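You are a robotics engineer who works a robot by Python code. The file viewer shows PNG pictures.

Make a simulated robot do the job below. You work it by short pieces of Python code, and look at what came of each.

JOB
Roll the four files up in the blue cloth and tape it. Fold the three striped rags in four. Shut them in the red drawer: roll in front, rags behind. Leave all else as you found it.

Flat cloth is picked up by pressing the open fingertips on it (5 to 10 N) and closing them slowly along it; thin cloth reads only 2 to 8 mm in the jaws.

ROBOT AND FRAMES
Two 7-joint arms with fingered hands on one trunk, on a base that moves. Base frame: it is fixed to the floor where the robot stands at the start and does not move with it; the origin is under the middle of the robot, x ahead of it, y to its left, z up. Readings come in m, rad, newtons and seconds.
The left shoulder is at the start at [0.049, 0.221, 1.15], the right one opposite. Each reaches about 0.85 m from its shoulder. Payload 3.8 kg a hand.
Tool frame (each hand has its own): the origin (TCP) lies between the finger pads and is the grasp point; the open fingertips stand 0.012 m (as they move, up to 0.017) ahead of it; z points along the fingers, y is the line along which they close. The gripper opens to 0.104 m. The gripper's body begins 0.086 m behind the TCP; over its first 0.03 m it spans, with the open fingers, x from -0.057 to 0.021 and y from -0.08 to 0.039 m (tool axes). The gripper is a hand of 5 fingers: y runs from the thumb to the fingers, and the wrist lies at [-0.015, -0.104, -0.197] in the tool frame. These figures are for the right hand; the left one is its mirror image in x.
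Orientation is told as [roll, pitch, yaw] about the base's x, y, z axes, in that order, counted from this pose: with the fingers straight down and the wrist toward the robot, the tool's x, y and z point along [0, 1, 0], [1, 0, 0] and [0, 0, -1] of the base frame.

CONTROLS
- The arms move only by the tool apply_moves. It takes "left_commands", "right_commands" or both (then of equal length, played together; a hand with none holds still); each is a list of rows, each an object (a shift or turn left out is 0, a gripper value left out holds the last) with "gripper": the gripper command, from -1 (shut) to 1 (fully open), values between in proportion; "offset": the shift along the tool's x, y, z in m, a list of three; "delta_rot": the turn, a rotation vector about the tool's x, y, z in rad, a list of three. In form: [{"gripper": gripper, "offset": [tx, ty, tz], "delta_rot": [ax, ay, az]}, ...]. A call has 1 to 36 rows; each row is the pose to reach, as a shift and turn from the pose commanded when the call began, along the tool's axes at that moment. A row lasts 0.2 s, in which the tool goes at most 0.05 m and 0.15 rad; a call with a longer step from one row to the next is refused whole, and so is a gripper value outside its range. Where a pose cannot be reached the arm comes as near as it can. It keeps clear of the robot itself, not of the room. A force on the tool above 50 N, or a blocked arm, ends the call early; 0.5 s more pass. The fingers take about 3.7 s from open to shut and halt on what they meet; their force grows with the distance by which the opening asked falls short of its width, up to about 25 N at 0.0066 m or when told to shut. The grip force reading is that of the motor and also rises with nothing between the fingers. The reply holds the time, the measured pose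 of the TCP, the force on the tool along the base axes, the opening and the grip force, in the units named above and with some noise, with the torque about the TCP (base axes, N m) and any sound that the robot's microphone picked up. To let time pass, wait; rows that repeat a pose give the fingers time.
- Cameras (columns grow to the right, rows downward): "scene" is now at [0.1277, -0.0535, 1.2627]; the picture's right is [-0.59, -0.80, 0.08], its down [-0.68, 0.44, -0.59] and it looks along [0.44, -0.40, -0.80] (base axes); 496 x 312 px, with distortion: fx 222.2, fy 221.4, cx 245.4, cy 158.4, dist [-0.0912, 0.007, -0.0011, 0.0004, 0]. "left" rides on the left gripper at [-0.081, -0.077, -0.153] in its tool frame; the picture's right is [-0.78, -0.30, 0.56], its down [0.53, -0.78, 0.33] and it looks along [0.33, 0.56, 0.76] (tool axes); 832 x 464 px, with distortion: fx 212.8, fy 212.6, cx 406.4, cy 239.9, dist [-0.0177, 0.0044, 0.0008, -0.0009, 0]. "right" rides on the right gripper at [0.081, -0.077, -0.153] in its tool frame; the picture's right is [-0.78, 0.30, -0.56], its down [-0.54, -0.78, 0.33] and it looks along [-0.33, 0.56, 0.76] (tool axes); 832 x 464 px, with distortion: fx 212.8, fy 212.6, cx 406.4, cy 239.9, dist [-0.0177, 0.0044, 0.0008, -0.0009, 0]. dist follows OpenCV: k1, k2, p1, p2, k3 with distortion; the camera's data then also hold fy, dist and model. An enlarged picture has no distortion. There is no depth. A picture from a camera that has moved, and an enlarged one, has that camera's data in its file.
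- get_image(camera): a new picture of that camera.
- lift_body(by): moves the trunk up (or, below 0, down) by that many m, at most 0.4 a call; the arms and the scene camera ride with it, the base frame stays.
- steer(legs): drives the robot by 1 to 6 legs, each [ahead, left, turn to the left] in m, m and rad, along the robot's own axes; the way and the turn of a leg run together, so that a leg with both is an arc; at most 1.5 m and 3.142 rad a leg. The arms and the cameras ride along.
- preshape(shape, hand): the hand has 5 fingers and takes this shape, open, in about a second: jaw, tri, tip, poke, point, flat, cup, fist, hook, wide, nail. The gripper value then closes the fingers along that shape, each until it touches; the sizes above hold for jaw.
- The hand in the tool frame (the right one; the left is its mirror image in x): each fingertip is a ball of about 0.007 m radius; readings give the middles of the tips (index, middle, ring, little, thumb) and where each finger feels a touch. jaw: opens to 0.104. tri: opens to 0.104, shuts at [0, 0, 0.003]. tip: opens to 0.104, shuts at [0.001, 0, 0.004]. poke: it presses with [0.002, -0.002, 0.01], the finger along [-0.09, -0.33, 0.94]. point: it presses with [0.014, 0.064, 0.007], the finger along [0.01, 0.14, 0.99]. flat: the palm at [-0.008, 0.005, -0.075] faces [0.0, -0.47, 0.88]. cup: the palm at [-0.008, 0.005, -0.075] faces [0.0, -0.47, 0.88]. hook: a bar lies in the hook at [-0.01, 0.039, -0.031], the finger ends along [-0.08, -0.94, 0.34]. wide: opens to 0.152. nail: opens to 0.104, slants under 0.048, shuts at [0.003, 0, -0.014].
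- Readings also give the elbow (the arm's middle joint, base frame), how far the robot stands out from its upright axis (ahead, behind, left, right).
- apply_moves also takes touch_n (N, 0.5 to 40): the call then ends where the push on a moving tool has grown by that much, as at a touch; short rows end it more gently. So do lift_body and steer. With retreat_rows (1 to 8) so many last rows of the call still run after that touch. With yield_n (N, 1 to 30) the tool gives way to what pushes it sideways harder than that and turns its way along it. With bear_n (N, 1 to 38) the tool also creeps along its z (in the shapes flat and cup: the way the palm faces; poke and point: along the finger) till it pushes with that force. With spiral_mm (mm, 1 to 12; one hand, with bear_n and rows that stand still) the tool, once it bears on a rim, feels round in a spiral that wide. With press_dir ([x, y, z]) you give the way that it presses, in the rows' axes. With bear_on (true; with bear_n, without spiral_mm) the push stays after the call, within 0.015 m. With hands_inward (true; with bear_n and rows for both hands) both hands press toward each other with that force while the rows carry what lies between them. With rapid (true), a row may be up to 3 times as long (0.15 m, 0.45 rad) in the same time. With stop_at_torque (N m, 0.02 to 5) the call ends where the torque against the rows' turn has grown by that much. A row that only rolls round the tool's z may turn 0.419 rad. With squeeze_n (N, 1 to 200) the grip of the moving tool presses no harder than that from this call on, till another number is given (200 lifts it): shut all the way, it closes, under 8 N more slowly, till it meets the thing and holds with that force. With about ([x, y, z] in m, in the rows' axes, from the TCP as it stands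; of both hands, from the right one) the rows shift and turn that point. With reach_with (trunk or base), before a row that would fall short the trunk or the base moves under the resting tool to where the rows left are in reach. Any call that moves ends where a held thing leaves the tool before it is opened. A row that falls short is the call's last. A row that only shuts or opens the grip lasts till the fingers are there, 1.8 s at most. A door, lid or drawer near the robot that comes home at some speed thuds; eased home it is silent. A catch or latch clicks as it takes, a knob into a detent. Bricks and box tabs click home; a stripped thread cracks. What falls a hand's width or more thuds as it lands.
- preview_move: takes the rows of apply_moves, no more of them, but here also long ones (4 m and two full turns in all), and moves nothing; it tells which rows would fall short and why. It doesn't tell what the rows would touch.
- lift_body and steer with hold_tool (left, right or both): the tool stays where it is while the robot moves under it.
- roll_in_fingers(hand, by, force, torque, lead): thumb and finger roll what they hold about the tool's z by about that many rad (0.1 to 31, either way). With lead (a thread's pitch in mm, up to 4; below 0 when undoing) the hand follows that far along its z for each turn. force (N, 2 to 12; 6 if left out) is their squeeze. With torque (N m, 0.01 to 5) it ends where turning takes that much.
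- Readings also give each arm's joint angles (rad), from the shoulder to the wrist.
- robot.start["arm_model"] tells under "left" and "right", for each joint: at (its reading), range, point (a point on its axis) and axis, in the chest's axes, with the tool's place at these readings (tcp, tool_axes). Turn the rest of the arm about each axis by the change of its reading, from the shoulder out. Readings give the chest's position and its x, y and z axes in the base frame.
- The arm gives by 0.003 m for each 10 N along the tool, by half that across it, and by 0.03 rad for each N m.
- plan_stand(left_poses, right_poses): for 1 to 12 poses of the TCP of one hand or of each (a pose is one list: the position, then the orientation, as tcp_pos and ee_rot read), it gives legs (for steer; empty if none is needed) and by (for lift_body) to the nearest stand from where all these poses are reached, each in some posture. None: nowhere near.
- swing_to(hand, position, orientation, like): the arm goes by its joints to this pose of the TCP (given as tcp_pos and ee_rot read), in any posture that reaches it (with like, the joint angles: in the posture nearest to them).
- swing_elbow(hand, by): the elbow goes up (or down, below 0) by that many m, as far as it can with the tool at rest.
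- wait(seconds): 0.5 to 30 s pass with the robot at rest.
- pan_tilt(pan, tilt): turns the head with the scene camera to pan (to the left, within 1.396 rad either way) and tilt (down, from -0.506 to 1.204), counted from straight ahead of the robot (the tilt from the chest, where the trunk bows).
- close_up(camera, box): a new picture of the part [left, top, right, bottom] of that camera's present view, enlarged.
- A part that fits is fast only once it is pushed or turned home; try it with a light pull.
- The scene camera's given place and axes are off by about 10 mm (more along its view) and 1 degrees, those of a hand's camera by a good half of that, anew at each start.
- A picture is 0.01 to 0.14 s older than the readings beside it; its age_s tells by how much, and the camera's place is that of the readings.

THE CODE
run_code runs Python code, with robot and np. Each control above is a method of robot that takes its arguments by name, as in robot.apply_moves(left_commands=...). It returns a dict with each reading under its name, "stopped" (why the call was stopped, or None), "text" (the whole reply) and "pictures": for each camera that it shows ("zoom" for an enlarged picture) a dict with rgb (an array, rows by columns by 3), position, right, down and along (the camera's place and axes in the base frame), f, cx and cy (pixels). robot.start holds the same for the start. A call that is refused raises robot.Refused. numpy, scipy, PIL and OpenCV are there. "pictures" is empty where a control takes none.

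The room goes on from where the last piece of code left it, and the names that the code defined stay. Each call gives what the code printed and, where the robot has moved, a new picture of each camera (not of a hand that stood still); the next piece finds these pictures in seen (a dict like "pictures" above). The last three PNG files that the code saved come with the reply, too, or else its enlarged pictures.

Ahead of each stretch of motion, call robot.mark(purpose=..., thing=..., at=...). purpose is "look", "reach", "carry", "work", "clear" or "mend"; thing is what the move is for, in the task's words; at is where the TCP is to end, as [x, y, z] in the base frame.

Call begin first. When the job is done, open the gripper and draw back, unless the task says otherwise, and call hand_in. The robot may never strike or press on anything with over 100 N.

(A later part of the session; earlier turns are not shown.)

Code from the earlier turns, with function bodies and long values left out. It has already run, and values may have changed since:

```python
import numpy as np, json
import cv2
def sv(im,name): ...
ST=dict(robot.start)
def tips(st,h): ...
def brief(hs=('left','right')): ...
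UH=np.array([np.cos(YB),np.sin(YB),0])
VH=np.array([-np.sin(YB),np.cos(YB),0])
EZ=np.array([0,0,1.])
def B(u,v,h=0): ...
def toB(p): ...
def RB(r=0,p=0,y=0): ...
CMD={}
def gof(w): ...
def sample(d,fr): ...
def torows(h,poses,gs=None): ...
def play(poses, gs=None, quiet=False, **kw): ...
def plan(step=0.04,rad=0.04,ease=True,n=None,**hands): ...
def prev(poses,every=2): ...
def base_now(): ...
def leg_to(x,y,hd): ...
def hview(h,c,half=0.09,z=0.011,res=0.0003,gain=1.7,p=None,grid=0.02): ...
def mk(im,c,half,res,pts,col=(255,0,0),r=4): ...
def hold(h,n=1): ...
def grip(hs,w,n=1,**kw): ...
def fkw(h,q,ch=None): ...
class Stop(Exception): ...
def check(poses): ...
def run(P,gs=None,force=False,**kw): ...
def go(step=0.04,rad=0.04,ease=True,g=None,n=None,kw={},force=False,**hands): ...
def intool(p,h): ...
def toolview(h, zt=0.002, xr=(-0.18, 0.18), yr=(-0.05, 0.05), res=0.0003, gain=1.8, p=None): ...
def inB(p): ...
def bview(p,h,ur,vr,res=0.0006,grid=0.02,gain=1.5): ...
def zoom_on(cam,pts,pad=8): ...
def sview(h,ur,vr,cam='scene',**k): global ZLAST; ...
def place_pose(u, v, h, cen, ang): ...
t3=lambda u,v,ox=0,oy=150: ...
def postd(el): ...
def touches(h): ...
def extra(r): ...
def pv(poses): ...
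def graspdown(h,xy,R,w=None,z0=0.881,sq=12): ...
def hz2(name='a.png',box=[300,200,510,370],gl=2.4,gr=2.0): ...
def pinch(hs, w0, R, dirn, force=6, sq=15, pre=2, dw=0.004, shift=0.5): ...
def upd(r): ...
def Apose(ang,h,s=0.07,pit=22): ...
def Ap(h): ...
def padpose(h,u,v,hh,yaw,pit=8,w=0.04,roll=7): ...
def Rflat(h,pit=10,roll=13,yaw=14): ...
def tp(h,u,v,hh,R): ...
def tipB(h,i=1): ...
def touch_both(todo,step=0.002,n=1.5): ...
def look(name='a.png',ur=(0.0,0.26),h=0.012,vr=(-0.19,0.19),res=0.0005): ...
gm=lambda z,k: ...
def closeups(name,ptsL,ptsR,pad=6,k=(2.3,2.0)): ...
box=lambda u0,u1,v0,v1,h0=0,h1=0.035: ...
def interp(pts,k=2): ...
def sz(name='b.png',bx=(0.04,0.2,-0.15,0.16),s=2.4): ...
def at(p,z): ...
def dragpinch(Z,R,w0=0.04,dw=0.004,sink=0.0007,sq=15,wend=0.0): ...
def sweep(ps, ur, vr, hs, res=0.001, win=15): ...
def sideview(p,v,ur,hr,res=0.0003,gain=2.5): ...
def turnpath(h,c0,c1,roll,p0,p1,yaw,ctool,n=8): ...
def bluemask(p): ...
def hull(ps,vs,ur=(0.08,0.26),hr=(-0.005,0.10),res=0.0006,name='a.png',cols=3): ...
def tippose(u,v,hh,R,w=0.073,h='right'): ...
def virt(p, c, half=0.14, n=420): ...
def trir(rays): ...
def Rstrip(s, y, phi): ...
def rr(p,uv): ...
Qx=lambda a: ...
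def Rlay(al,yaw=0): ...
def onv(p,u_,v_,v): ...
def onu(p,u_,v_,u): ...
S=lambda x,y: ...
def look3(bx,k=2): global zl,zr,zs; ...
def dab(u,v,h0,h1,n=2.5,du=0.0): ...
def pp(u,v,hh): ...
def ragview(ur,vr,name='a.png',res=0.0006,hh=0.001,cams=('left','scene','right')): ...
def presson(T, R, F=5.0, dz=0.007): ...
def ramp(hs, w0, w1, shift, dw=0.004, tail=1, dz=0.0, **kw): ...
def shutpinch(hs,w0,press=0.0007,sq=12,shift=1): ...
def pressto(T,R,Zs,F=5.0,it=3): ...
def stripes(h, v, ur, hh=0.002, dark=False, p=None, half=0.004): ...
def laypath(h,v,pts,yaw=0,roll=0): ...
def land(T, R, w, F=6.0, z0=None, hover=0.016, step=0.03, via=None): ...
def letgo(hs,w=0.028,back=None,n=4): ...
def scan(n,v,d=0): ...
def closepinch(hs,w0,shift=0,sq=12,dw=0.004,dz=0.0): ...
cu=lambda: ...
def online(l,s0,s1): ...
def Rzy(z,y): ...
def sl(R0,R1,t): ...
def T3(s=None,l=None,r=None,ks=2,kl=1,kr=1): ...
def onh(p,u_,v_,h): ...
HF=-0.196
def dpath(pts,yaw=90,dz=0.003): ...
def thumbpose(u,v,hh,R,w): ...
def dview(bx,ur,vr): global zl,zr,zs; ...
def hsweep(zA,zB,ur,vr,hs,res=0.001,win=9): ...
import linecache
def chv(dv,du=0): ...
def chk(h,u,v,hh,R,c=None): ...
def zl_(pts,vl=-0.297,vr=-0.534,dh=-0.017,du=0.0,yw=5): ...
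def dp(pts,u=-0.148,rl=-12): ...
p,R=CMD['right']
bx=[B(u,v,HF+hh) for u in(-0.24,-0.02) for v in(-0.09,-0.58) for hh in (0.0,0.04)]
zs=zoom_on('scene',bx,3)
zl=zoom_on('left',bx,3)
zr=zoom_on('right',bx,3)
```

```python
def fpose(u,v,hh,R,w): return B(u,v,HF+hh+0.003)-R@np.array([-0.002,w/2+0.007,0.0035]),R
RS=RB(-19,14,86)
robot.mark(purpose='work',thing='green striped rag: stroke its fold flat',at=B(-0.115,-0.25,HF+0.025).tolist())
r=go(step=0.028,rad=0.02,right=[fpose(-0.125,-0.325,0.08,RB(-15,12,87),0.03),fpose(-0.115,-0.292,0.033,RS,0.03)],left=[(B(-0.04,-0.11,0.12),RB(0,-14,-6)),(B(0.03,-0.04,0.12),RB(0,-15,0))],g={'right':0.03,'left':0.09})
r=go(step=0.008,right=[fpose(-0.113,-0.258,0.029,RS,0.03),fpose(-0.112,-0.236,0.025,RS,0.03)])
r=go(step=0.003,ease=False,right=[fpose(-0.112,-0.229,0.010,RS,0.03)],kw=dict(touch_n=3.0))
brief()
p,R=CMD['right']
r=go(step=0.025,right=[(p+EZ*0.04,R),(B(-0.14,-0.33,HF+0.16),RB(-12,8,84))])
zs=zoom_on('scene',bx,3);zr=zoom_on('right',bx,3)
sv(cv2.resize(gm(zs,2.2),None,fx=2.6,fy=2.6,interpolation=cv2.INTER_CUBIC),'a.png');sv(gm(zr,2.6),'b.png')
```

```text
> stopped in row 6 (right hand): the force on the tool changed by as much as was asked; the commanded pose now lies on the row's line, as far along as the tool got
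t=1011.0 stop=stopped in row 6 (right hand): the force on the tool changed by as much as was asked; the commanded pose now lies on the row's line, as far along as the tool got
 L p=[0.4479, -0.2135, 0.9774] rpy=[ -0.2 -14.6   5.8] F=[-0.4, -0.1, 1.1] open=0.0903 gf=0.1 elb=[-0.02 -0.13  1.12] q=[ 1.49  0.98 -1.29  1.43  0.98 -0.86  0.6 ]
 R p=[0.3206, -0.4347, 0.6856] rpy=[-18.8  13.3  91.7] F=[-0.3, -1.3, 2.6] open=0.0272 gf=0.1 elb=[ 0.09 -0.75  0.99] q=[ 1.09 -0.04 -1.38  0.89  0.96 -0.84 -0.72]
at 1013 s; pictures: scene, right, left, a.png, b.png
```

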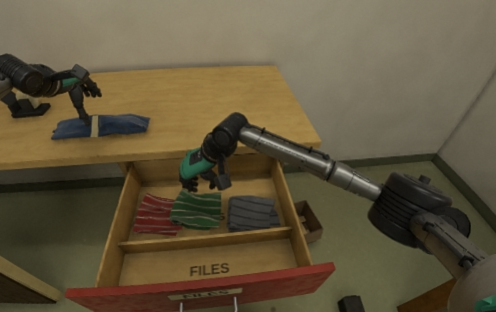

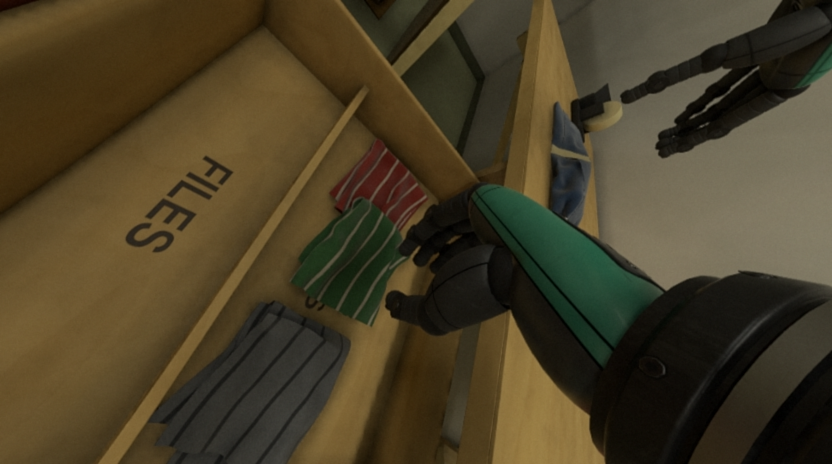

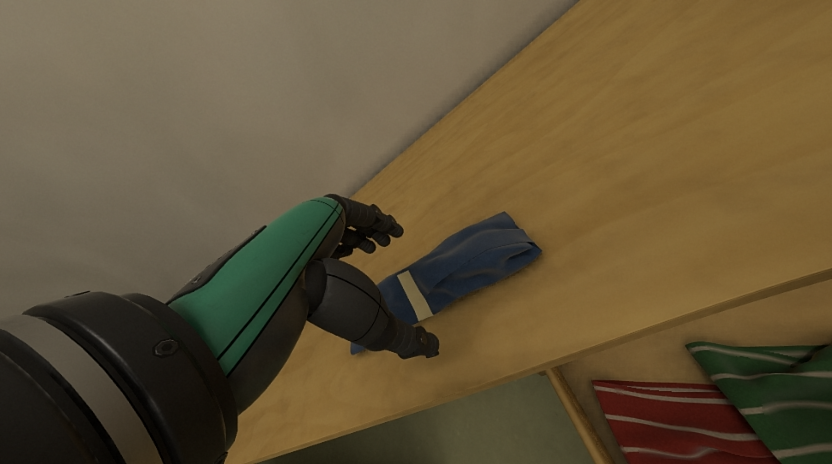

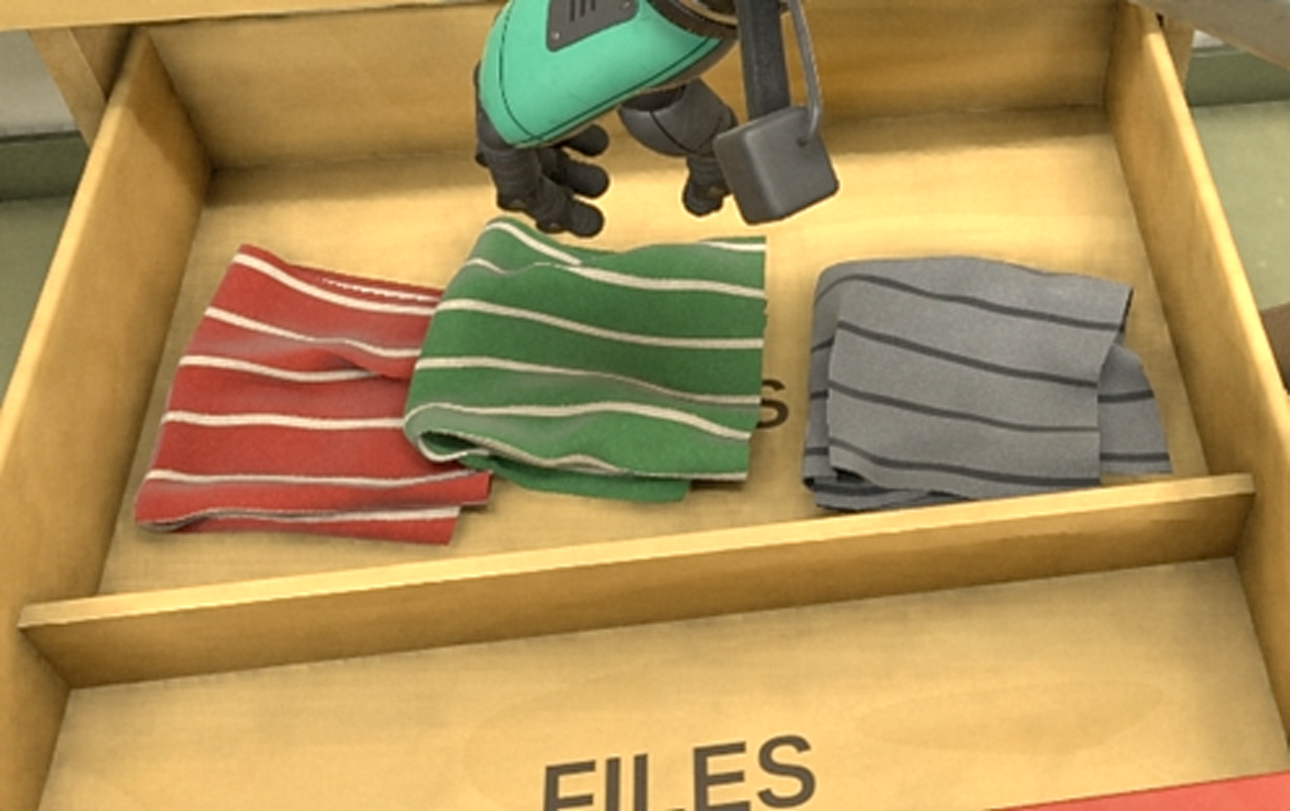

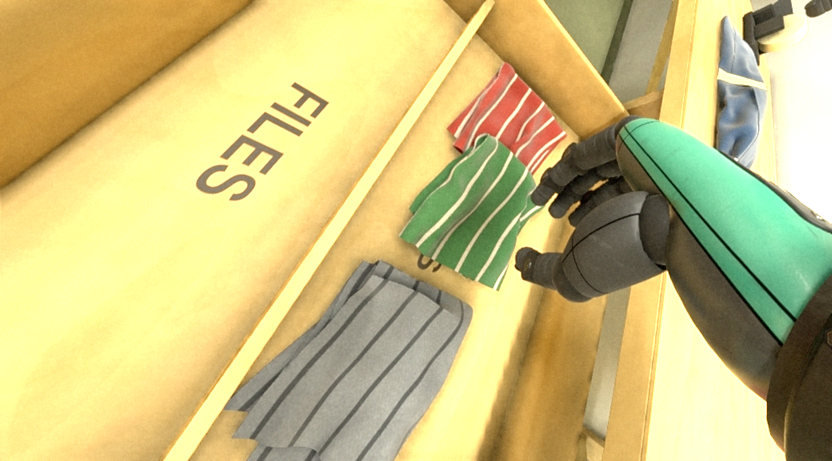

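```python
bxr=[B(u,v,hh) for u in(0.03,0.17) for v in(-0.16,0.19) for hh in (0.0,0.05)]
zs=zoom_on('scene',bxr,3);zl=zoom_on('left',bxr,3);zr=zoom_on('right',bxr,3)
sv(cv2.resize(gm(zs,2.0),None,fx=2.6,fy=2.6,interpolation=cv2.INTER_CUBIC),'a.png');sv(np.vstack([gm(zl,2.8),gm(zr,2.4)]),'b.png')
sv(np.vstack([bview(z,0.015,(0.0,0.2),(-0.18,0.2),res=0.0004,gain=2.4) for z in (zl,zs)]),'c.png')
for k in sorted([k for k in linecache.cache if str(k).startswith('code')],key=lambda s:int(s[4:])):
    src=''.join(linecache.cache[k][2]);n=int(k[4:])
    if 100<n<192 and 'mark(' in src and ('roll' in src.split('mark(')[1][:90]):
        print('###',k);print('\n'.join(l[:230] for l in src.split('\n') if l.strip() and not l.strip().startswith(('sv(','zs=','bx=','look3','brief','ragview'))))
```

```text
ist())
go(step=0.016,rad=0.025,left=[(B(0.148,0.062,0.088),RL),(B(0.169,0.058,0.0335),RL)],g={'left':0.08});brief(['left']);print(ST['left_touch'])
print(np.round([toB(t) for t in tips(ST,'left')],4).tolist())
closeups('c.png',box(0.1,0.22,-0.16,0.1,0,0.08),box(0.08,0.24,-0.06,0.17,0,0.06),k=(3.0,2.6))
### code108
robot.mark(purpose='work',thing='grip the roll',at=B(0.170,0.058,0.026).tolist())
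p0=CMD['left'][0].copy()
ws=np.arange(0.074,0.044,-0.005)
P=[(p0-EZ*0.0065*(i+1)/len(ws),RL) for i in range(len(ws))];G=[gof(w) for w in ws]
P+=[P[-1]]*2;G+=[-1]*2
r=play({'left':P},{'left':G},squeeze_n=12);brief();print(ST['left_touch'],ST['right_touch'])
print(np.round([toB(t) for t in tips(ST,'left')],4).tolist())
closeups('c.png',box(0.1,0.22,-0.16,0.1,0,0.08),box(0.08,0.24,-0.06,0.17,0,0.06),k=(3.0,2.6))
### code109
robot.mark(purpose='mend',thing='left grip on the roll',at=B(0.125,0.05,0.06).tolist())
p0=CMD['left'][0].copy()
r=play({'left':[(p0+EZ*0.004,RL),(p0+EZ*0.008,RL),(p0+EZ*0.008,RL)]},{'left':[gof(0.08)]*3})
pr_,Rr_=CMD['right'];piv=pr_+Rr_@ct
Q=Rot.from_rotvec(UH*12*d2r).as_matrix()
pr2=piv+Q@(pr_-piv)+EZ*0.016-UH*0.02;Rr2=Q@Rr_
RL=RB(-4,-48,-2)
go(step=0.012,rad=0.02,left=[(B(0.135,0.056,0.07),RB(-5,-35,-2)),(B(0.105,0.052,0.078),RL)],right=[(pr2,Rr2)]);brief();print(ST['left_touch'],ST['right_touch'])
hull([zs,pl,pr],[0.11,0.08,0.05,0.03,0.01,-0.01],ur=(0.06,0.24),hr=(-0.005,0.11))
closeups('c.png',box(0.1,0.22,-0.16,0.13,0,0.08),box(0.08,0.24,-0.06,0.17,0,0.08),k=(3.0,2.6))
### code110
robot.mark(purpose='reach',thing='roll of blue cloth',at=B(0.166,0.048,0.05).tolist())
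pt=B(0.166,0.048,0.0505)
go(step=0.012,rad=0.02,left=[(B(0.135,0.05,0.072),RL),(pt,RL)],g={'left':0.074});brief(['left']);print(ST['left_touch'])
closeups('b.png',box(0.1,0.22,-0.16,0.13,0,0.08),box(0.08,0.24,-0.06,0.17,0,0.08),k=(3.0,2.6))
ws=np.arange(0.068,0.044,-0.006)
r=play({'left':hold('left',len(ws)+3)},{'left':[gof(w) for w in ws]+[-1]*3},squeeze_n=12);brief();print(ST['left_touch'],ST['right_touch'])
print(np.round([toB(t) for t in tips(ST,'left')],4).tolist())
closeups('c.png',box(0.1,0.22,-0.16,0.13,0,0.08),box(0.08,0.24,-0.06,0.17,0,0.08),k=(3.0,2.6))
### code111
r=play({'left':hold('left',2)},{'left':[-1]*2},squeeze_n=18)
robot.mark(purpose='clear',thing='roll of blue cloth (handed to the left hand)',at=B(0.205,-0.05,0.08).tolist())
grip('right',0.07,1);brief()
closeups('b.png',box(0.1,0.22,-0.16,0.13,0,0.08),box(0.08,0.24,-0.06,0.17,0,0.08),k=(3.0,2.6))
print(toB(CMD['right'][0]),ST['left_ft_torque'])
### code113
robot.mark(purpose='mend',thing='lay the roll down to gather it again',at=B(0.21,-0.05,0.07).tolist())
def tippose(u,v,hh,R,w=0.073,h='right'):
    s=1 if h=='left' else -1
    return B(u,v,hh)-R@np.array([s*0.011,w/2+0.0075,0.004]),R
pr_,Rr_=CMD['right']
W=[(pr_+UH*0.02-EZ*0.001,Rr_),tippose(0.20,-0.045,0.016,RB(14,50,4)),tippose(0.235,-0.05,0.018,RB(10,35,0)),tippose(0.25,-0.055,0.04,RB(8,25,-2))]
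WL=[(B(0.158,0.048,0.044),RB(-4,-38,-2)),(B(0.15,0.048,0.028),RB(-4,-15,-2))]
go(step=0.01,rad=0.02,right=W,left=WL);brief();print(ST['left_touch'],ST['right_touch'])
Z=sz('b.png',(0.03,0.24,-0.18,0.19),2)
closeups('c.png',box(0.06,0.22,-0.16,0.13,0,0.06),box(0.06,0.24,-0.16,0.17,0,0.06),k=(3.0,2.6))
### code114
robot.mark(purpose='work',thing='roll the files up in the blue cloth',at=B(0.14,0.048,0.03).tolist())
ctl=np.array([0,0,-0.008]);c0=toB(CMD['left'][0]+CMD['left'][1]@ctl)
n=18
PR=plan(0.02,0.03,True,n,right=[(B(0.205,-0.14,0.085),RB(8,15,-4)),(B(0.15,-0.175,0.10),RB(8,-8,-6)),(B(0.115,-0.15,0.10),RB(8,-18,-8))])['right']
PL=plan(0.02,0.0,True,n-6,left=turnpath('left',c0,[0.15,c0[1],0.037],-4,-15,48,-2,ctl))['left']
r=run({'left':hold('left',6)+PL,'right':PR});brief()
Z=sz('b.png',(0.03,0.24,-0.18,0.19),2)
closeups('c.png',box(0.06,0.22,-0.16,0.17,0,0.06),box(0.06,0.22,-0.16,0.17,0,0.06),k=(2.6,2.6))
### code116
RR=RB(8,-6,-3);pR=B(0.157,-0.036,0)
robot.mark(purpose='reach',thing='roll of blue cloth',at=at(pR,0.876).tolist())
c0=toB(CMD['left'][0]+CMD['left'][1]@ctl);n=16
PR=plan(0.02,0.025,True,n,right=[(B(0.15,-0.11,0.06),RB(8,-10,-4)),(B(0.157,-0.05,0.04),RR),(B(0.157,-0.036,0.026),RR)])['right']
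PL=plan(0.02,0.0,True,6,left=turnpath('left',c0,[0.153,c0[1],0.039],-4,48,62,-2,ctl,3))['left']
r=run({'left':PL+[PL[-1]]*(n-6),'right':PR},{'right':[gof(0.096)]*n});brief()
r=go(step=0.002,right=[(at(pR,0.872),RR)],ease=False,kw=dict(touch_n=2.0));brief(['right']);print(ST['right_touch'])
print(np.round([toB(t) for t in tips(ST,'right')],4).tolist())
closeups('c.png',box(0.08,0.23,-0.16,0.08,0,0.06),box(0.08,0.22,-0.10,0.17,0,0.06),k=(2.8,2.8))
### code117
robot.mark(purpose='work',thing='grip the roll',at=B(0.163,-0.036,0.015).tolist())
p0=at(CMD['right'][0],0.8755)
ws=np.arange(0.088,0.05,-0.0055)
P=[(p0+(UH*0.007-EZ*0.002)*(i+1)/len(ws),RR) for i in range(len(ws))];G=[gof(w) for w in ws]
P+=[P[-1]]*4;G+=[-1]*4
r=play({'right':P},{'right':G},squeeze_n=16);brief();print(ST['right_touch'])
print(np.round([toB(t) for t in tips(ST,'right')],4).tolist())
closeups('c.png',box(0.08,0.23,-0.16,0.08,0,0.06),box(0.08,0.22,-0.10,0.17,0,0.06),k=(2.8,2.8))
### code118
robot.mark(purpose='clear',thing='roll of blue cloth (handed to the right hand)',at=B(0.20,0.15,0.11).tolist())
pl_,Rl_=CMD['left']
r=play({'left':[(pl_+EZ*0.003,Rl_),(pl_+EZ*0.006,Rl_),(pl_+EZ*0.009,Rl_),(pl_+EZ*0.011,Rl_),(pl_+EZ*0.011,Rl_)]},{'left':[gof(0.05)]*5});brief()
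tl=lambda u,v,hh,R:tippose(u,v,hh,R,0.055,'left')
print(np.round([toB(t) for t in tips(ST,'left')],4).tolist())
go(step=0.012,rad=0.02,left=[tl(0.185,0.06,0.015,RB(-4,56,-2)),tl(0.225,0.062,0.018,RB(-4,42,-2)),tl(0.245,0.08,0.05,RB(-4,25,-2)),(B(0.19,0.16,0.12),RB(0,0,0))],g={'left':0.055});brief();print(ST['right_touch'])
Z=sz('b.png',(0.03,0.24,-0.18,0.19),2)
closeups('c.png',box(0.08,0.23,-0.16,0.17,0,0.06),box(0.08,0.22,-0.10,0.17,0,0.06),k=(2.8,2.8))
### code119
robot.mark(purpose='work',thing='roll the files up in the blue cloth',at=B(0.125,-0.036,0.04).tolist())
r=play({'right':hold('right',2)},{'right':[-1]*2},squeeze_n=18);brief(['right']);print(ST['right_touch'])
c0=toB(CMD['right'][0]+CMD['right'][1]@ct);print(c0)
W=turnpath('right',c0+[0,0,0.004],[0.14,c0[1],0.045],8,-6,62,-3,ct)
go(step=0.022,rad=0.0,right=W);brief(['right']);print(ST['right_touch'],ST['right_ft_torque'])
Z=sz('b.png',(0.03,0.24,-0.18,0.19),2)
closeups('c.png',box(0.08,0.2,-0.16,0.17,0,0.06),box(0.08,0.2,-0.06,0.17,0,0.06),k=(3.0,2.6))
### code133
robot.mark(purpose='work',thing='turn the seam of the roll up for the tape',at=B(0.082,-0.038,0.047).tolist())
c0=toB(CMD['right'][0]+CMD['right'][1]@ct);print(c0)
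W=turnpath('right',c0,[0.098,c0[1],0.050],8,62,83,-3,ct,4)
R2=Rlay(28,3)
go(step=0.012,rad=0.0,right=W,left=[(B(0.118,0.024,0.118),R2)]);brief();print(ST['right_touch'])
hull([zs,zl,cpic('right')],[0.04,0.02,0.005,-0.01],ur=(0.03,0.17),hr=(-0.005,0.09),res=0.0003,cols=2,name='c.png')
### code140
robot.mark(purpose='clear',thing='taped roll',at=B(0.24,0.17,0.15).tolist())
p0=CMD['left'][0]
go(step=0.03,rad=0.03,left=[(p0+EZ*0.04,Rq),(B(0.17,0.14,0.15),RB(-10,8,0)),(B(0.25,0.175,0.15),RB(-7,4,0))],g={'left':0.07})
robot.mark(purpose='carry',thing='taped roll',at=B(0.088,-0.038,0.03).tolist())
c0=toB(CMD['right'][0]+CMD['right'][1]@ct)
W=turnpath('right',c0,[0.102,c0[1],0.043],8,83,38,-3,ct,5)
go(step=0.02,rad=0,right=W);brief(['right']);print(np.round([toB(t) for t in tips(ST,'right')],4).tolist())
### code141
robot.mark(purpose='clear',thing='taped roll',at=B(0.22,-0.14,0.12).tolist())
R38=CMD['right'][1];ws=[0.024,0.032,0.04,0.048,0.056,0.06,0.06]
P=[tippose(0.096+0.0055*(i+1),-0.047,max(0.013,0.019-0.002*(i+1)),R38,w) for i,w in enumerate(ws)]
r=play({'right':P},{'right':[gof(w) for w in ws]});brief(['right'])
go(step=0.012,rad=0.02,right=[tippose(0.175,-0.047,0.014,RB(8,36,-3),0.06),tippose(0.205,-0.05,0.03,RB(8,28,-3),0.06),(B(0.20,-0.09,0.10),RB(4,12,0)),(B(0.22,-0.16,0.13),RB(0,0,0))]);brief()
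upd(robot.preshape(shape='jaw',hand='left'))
at 1013 s; pictures: a.png, b.png, c.png
```

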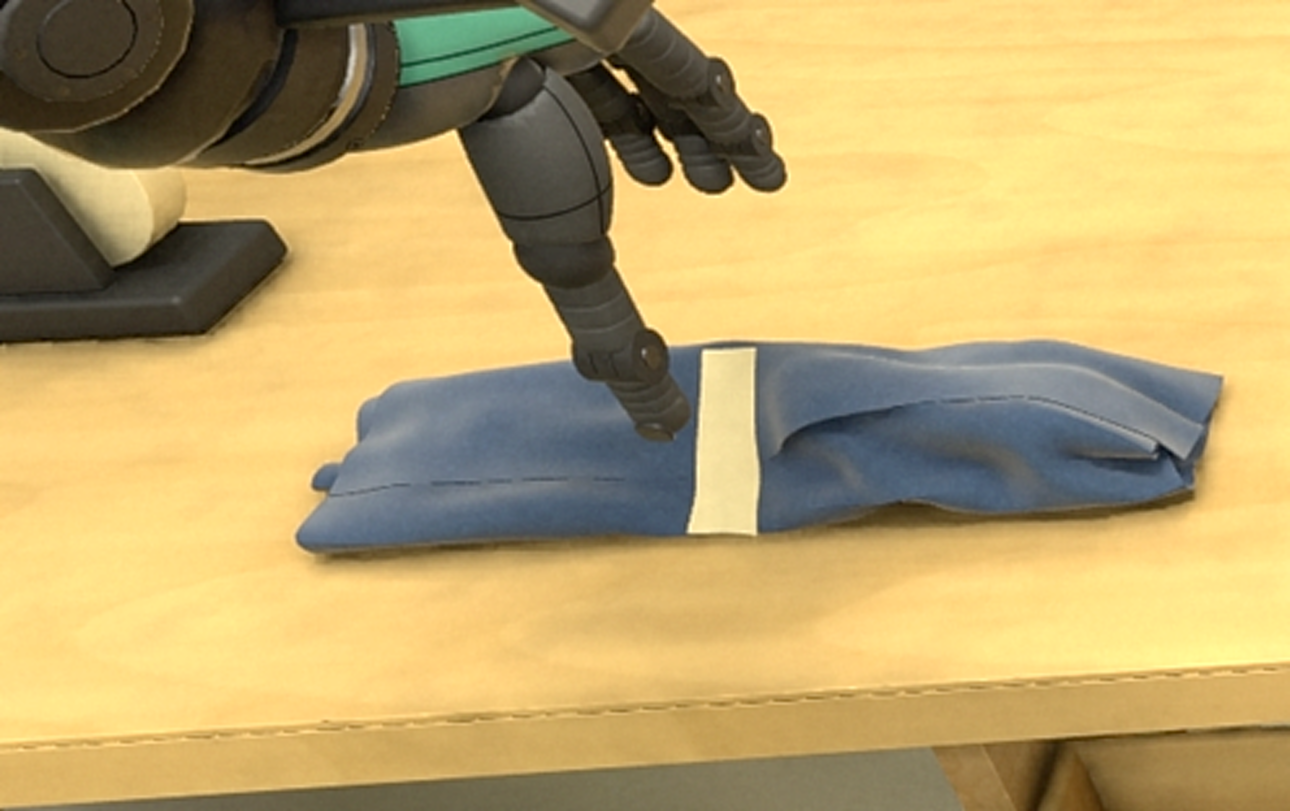

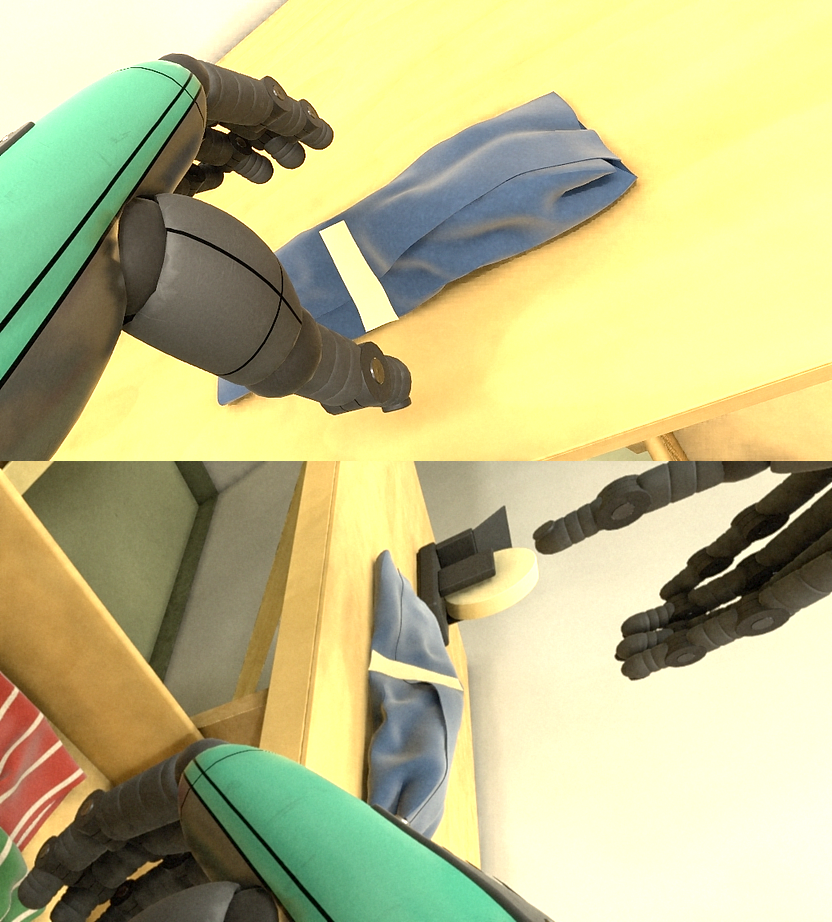

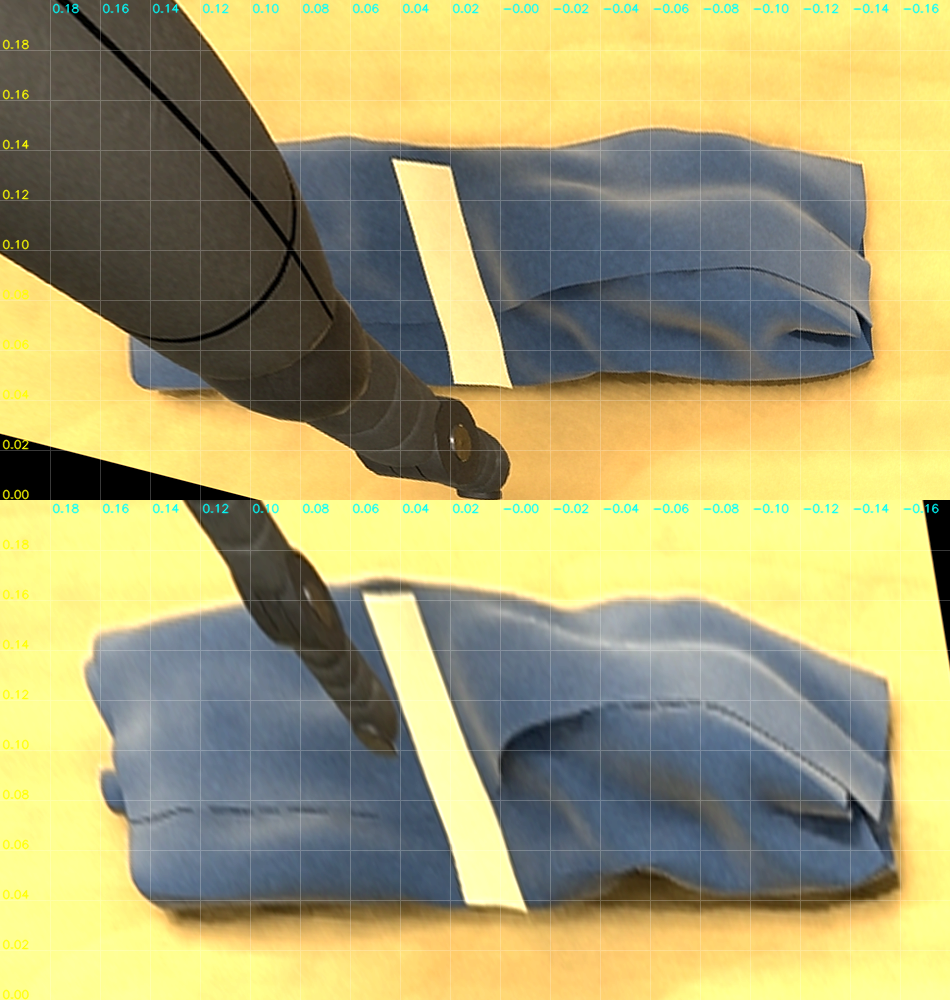

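```python
robot.mark(purpose='reach',thing='taped roll',at=B(0.094,-0.028,0.018).tolist())
RL=RB(0,-6.5,0)
r=go(step=0.025,rad=0.02,left=[(B(0.08,-0.03,0.10),RB(0,-10,0)),(B(0.095,-0.028,0.062),RL),(B(0.095,-0.028,0.034),RL)],right=[(B(-0.15,-0.40,0.04),RB(-8,4,85)),(B(-0.21,-0.60,0.09),RB(0,0,85))],g={'left':0.104,'right':0.04})
brief();print(np.round([toB(t) for t in tips(ST,'left')],4).tolist(),ST['left_ft_torque'])
bxr=[B(u,v,hh) for u in(0.02,0.17) for v in(-0.14,0.08) for hh in (0.0,0.07)]
zs=zoom_on('scene',bxr,3);zl=zoom_on('left',bxr,3);zr=zoom_on('right',bxr,3)
sv(cv2.resize(gm(zs,2.0),None,fx=2,fy=2,interpolation=cv2.INTER_CUBIC),'a.png');sv(np.vstack([gm(zl,2.8),gm(zr,2.4)]),'b.png')
```

```text
t=1016.7 stop=None
 L p=[0.5113, -0.1955, 0.8914] rpy=[-0.4 -6.3  6. ] F=[-0.4, -0.3, 1.2] open=0.1010 gf=0.0 elb=[ 0.06 -0.22  1.1 ] q=[ 1.46  0.57 -1.25  0.71  1.18 -0.78  0.18]
 R p=[0.2637, -0.7959, 0.9451] rpy=[ 0.1 -0.2 90.5] F=[0.2, 0.2, -0.6] open=0.0364 gf=0.1 elb=[-0.   -1.06  1.08] q=[ 1.02  1.15 -0.77  1.79  1.88 -1.41 -0.97]
[[0.151, -0.0328, 0.0368], [0.1527, -0.0158, 0.0357], [0.1528, 0.0014, 0.0395], [0.1454, 0.0149, 0.0568], [0.0351, -0.0282, 0.0251]] [0.06, 0.09, 0.04]
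at 1017 s; pictures: scene, right, left, a.png, b.png
```

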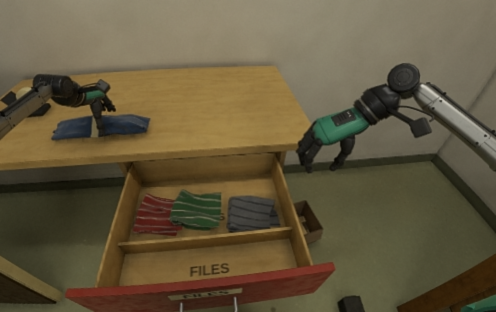

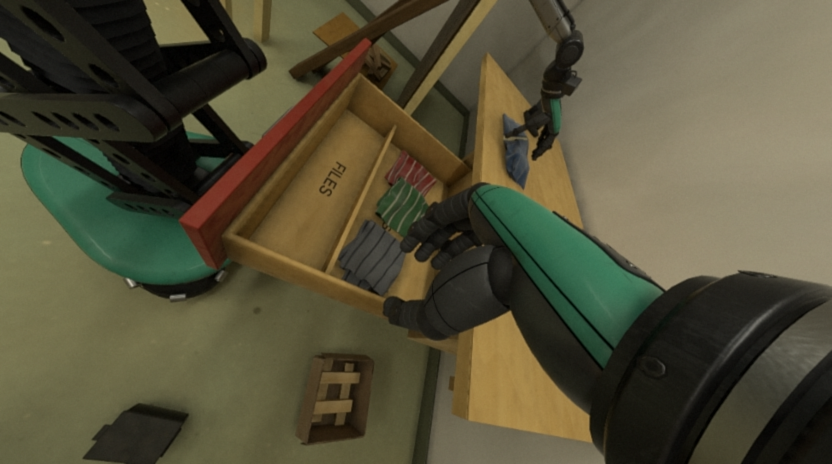

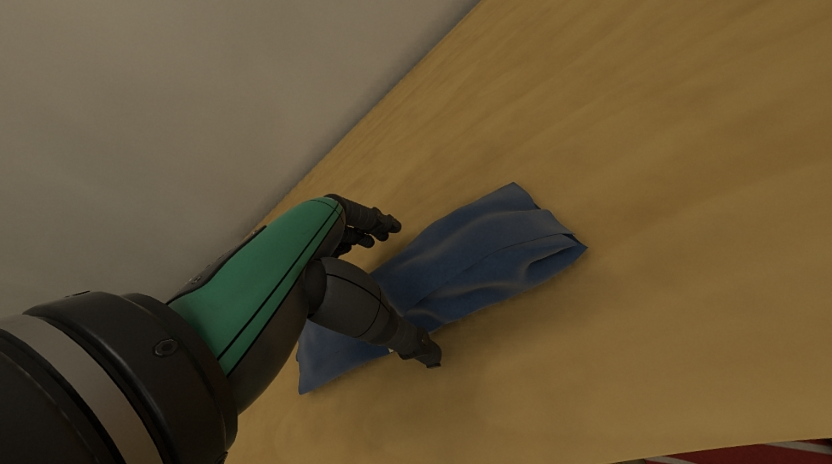

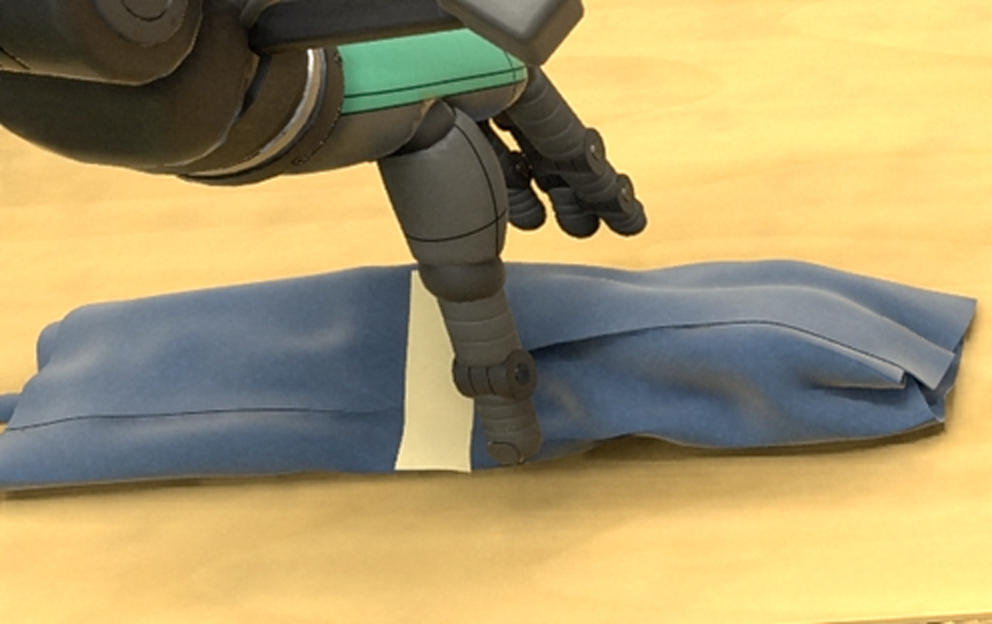

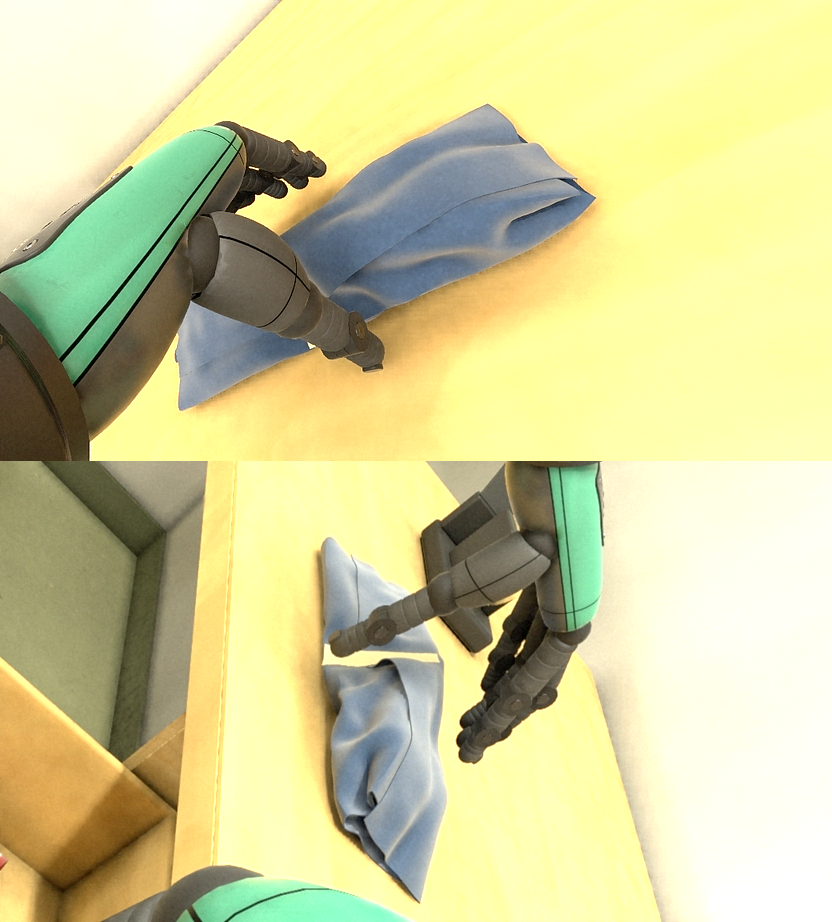

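```python
robot.mark(purpose='reach',thing='taped roll: grip it',at=B(0.08,-0.028,0.012).tolist())
r=go(step=0.005,left=[thumbpose(0.034,-0.028,0.0092,RB(0,-6,0),0.103)],kw=dict(touch_n=4))
ws=np.arange(0.097,0.046,-0.0055);n=len(ws)
P=[thumbpose(0.034+0.013*min(1,(i+1)/n*1.2),-0.028,0.009,RB(0,-6+5.5*min(1,(i+1)/5),0),w) for i,w in enumerate(ws)]
G=[gof(w) for w in ws];P+=[P[-1]]*4;G+=[-1]*4
r=run({'left':P},{'left':G},squeeze_n=14);brief(['left']);print(ST['left_touch'])
print(np.round([toB(t) for t in tips(ST,'left')],4).tolist(),ST['left_ft_torque'])
bxr=[B(u,v,hh) for u in(0.02,0.15) for v in(-0.15,0.17) for hh in (0.0,0.07)]
def lookroll():
    global zs,zl,zr
    zs=zoom_on('scene',bxr,3);zl=zoom_on('left',bxr,3);zr=zoom_on('right',bxr,3)
    sv(cv2.resize(gm(zs,2.0),None,fx=2.4,fy=2.4,interpolation=cv2.INTER_CUBIC),'a.png');sv(np.vstack([gm(zl,2.8),gm(zr,2.4)]),'b.png')
lookroll()
```

```text
> left_mean force: [-0.03, -0.15, 1.19]
  > right_mean force: [0.12, -0.1, -0.64]
t=1022.3 stop=None
 L p=[0.4951, -0.1969, 0.8697] rpy=[-0.3 -0.4  5.9] F=[0.6, 0.2, 2.1] open=0.0374 gf=14.0 elb=[ 0.06 -0.22  1.09] q=[ 1.45  0.54 -1.24  0.64  1.21 -0.86  0.12]
[None, None, None, None, [-0.0012, -0.0081, -0.0003]]
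[[0.11, -0.0335, 0.0078], [0.1046, -0.0163, 0.0077], [0.1056, 0.001, 0.0113], [0.1063, 0.0149, 0.0242], [0.0635, -0.0285, 0.0103]] [0.07, 0.02, -0.02]
at 1024 s; pictures: scene, left, a.png, b.png
```

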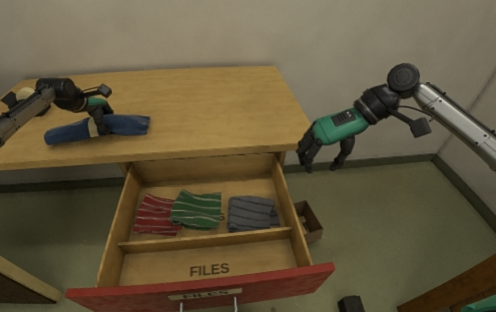

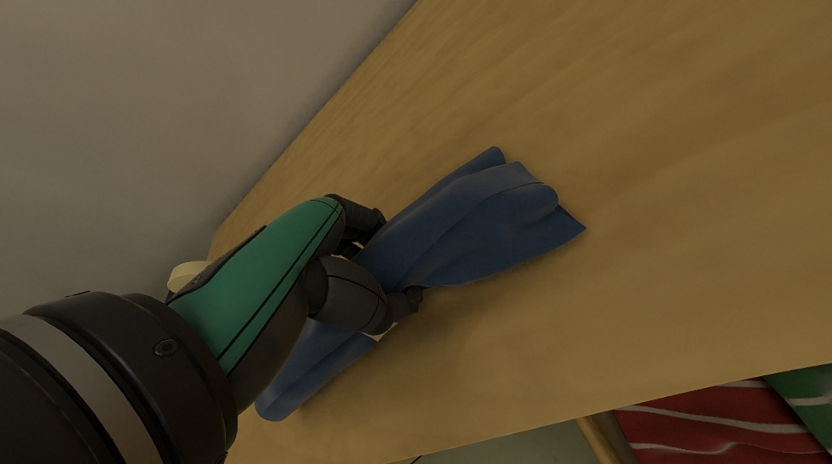

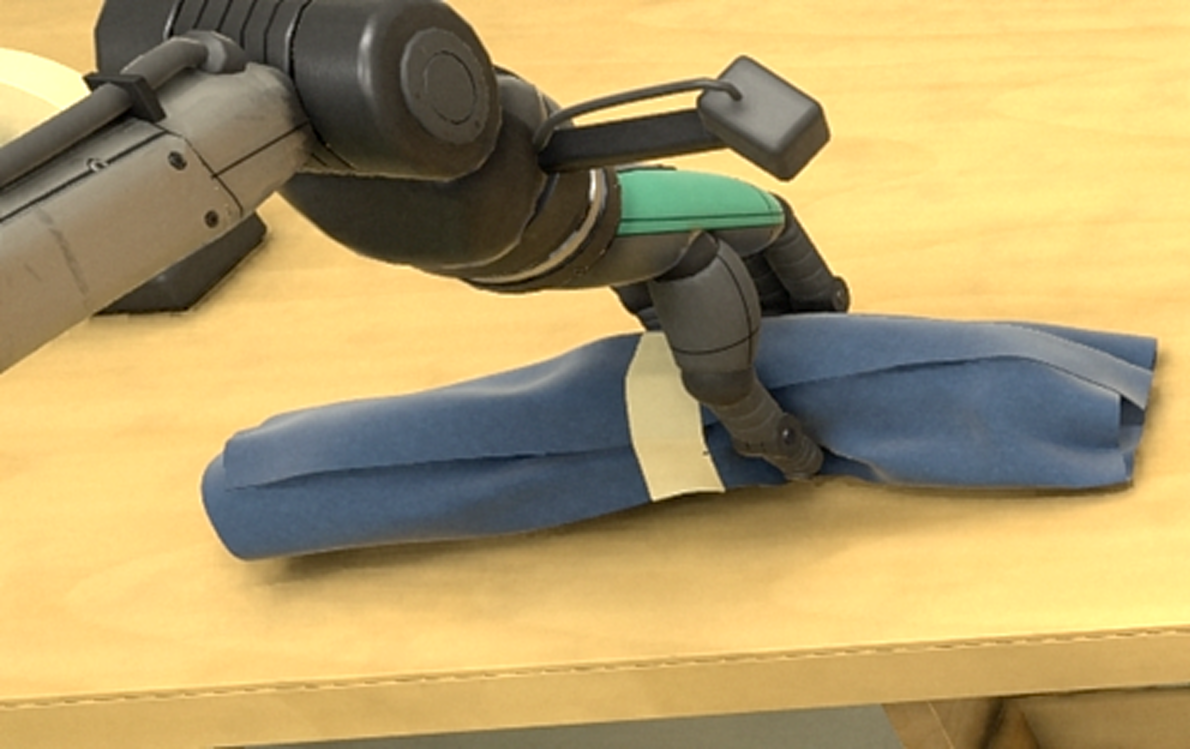

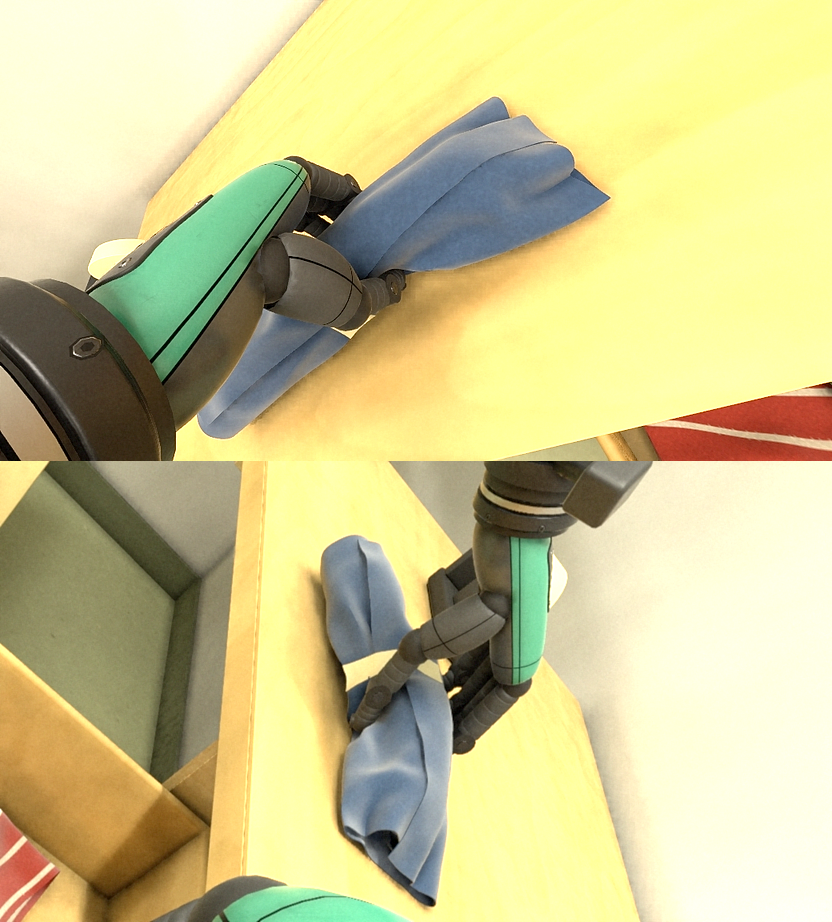

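```python
robot.mark(purpose='carry',thing='taped roll',at=B(0.07,-0.028,0.045).tolist())
p,R=CMD['left']
r=go(step=0.007,left=[(p+EZ*0.032-UH*0.008,R)]);brief(['left']);print(ST['left_touch'])
print(np.round([toB(t) for t in tips(ST,'left')],4).tolist(),ST['left_ft_torque'])
bxr=[B(u,v,hh) for u in(0.0,0.14) for v in(-0.15,0.17) for hh in (0.0,0.09)]
lookroll()
```

```text
t=1025.8 stop=None
 L p=[0.4877, -0.1967, 0.9004] rpy=[-0.3 -0.1  5.9] F=[-0.3, -0.3, -2.0] open=0.0207 gf=12.3 elb=[ 0.05 -0.2   1.11] q=[ 1.5   0.61 -1.3   0.77  1.23 -0.92  0.19]
None
[[0.0952, -0.0323, 0.04], [0.0834, -0.0153, 0.0379], [0.0889, 0.0012, 0.0423], [0.0909, 0.0149, 0.0545], [0.0667, -0.0274, 0.042]] [0.04, 0.04, 0.01]
at 1027 s; pictures: scene, left, a.png, b.png
```

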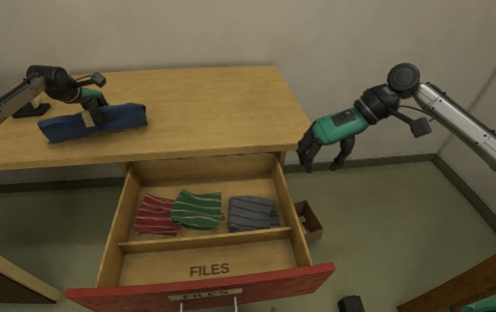

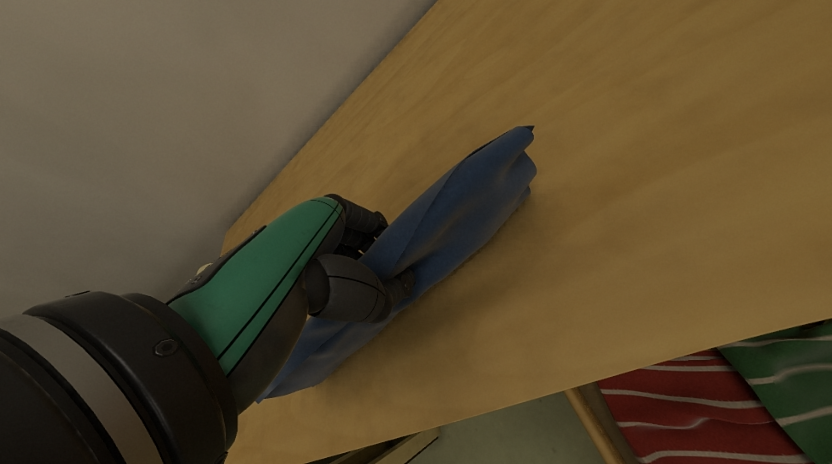

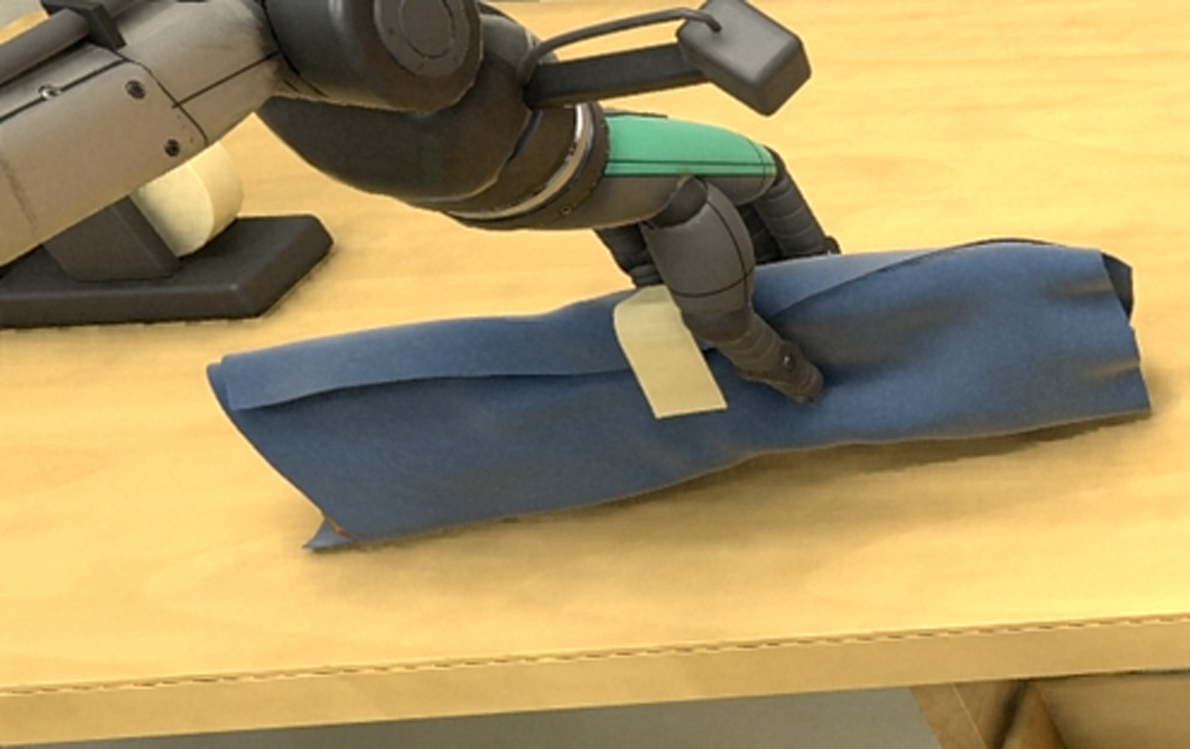

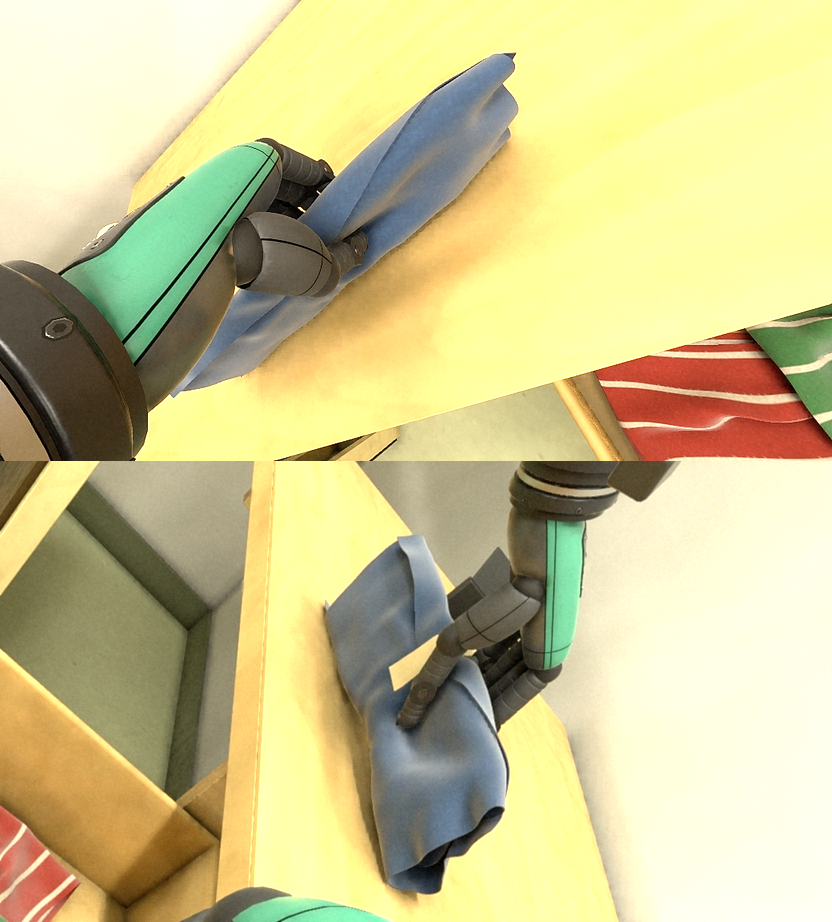

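```python
p,R=CMD['left']
r=go(step=0.007,left=[(p+EZ*0.028-UH*0.015,RB(6,0,-3))]);brief(['left']);print(ST['left_touch'])
print(np.round([toB(t) for t in tips(ST,'left')],4).tolist(),ST['left_ft_torque'])
bxr=[B(u,v,hh) for u in(-0.01,0.12) for v in(-0.15,0.17) for hh in (0.0,0.12)]
lookroll()
```

```text
t=1029.1 stop=None
 L p=[0.4725, -0.1984, 0.9287] rpy=[5.7 0.6 2.7] F=[-0.3, -0.3, -2.2] open=0.0146 gf=13.9 elb=[ 0.04 -0.19  1.12] q=[ 1.55  0.69 -1.33  0.94  1.16 -1.01  0.23]
None
[[0.0767, -0.0336, 0.0668], [0.0669, -0.0163, 0.0662], [0.0697, 0.0012, 0.0735], [0.0724, 0.0127, 0.0861], [0.0543, -0.0292, 0.0714]] [0.02, 0.04, 0.01]
at 1029 s; pictures: scene, left, a.png, b.png
```

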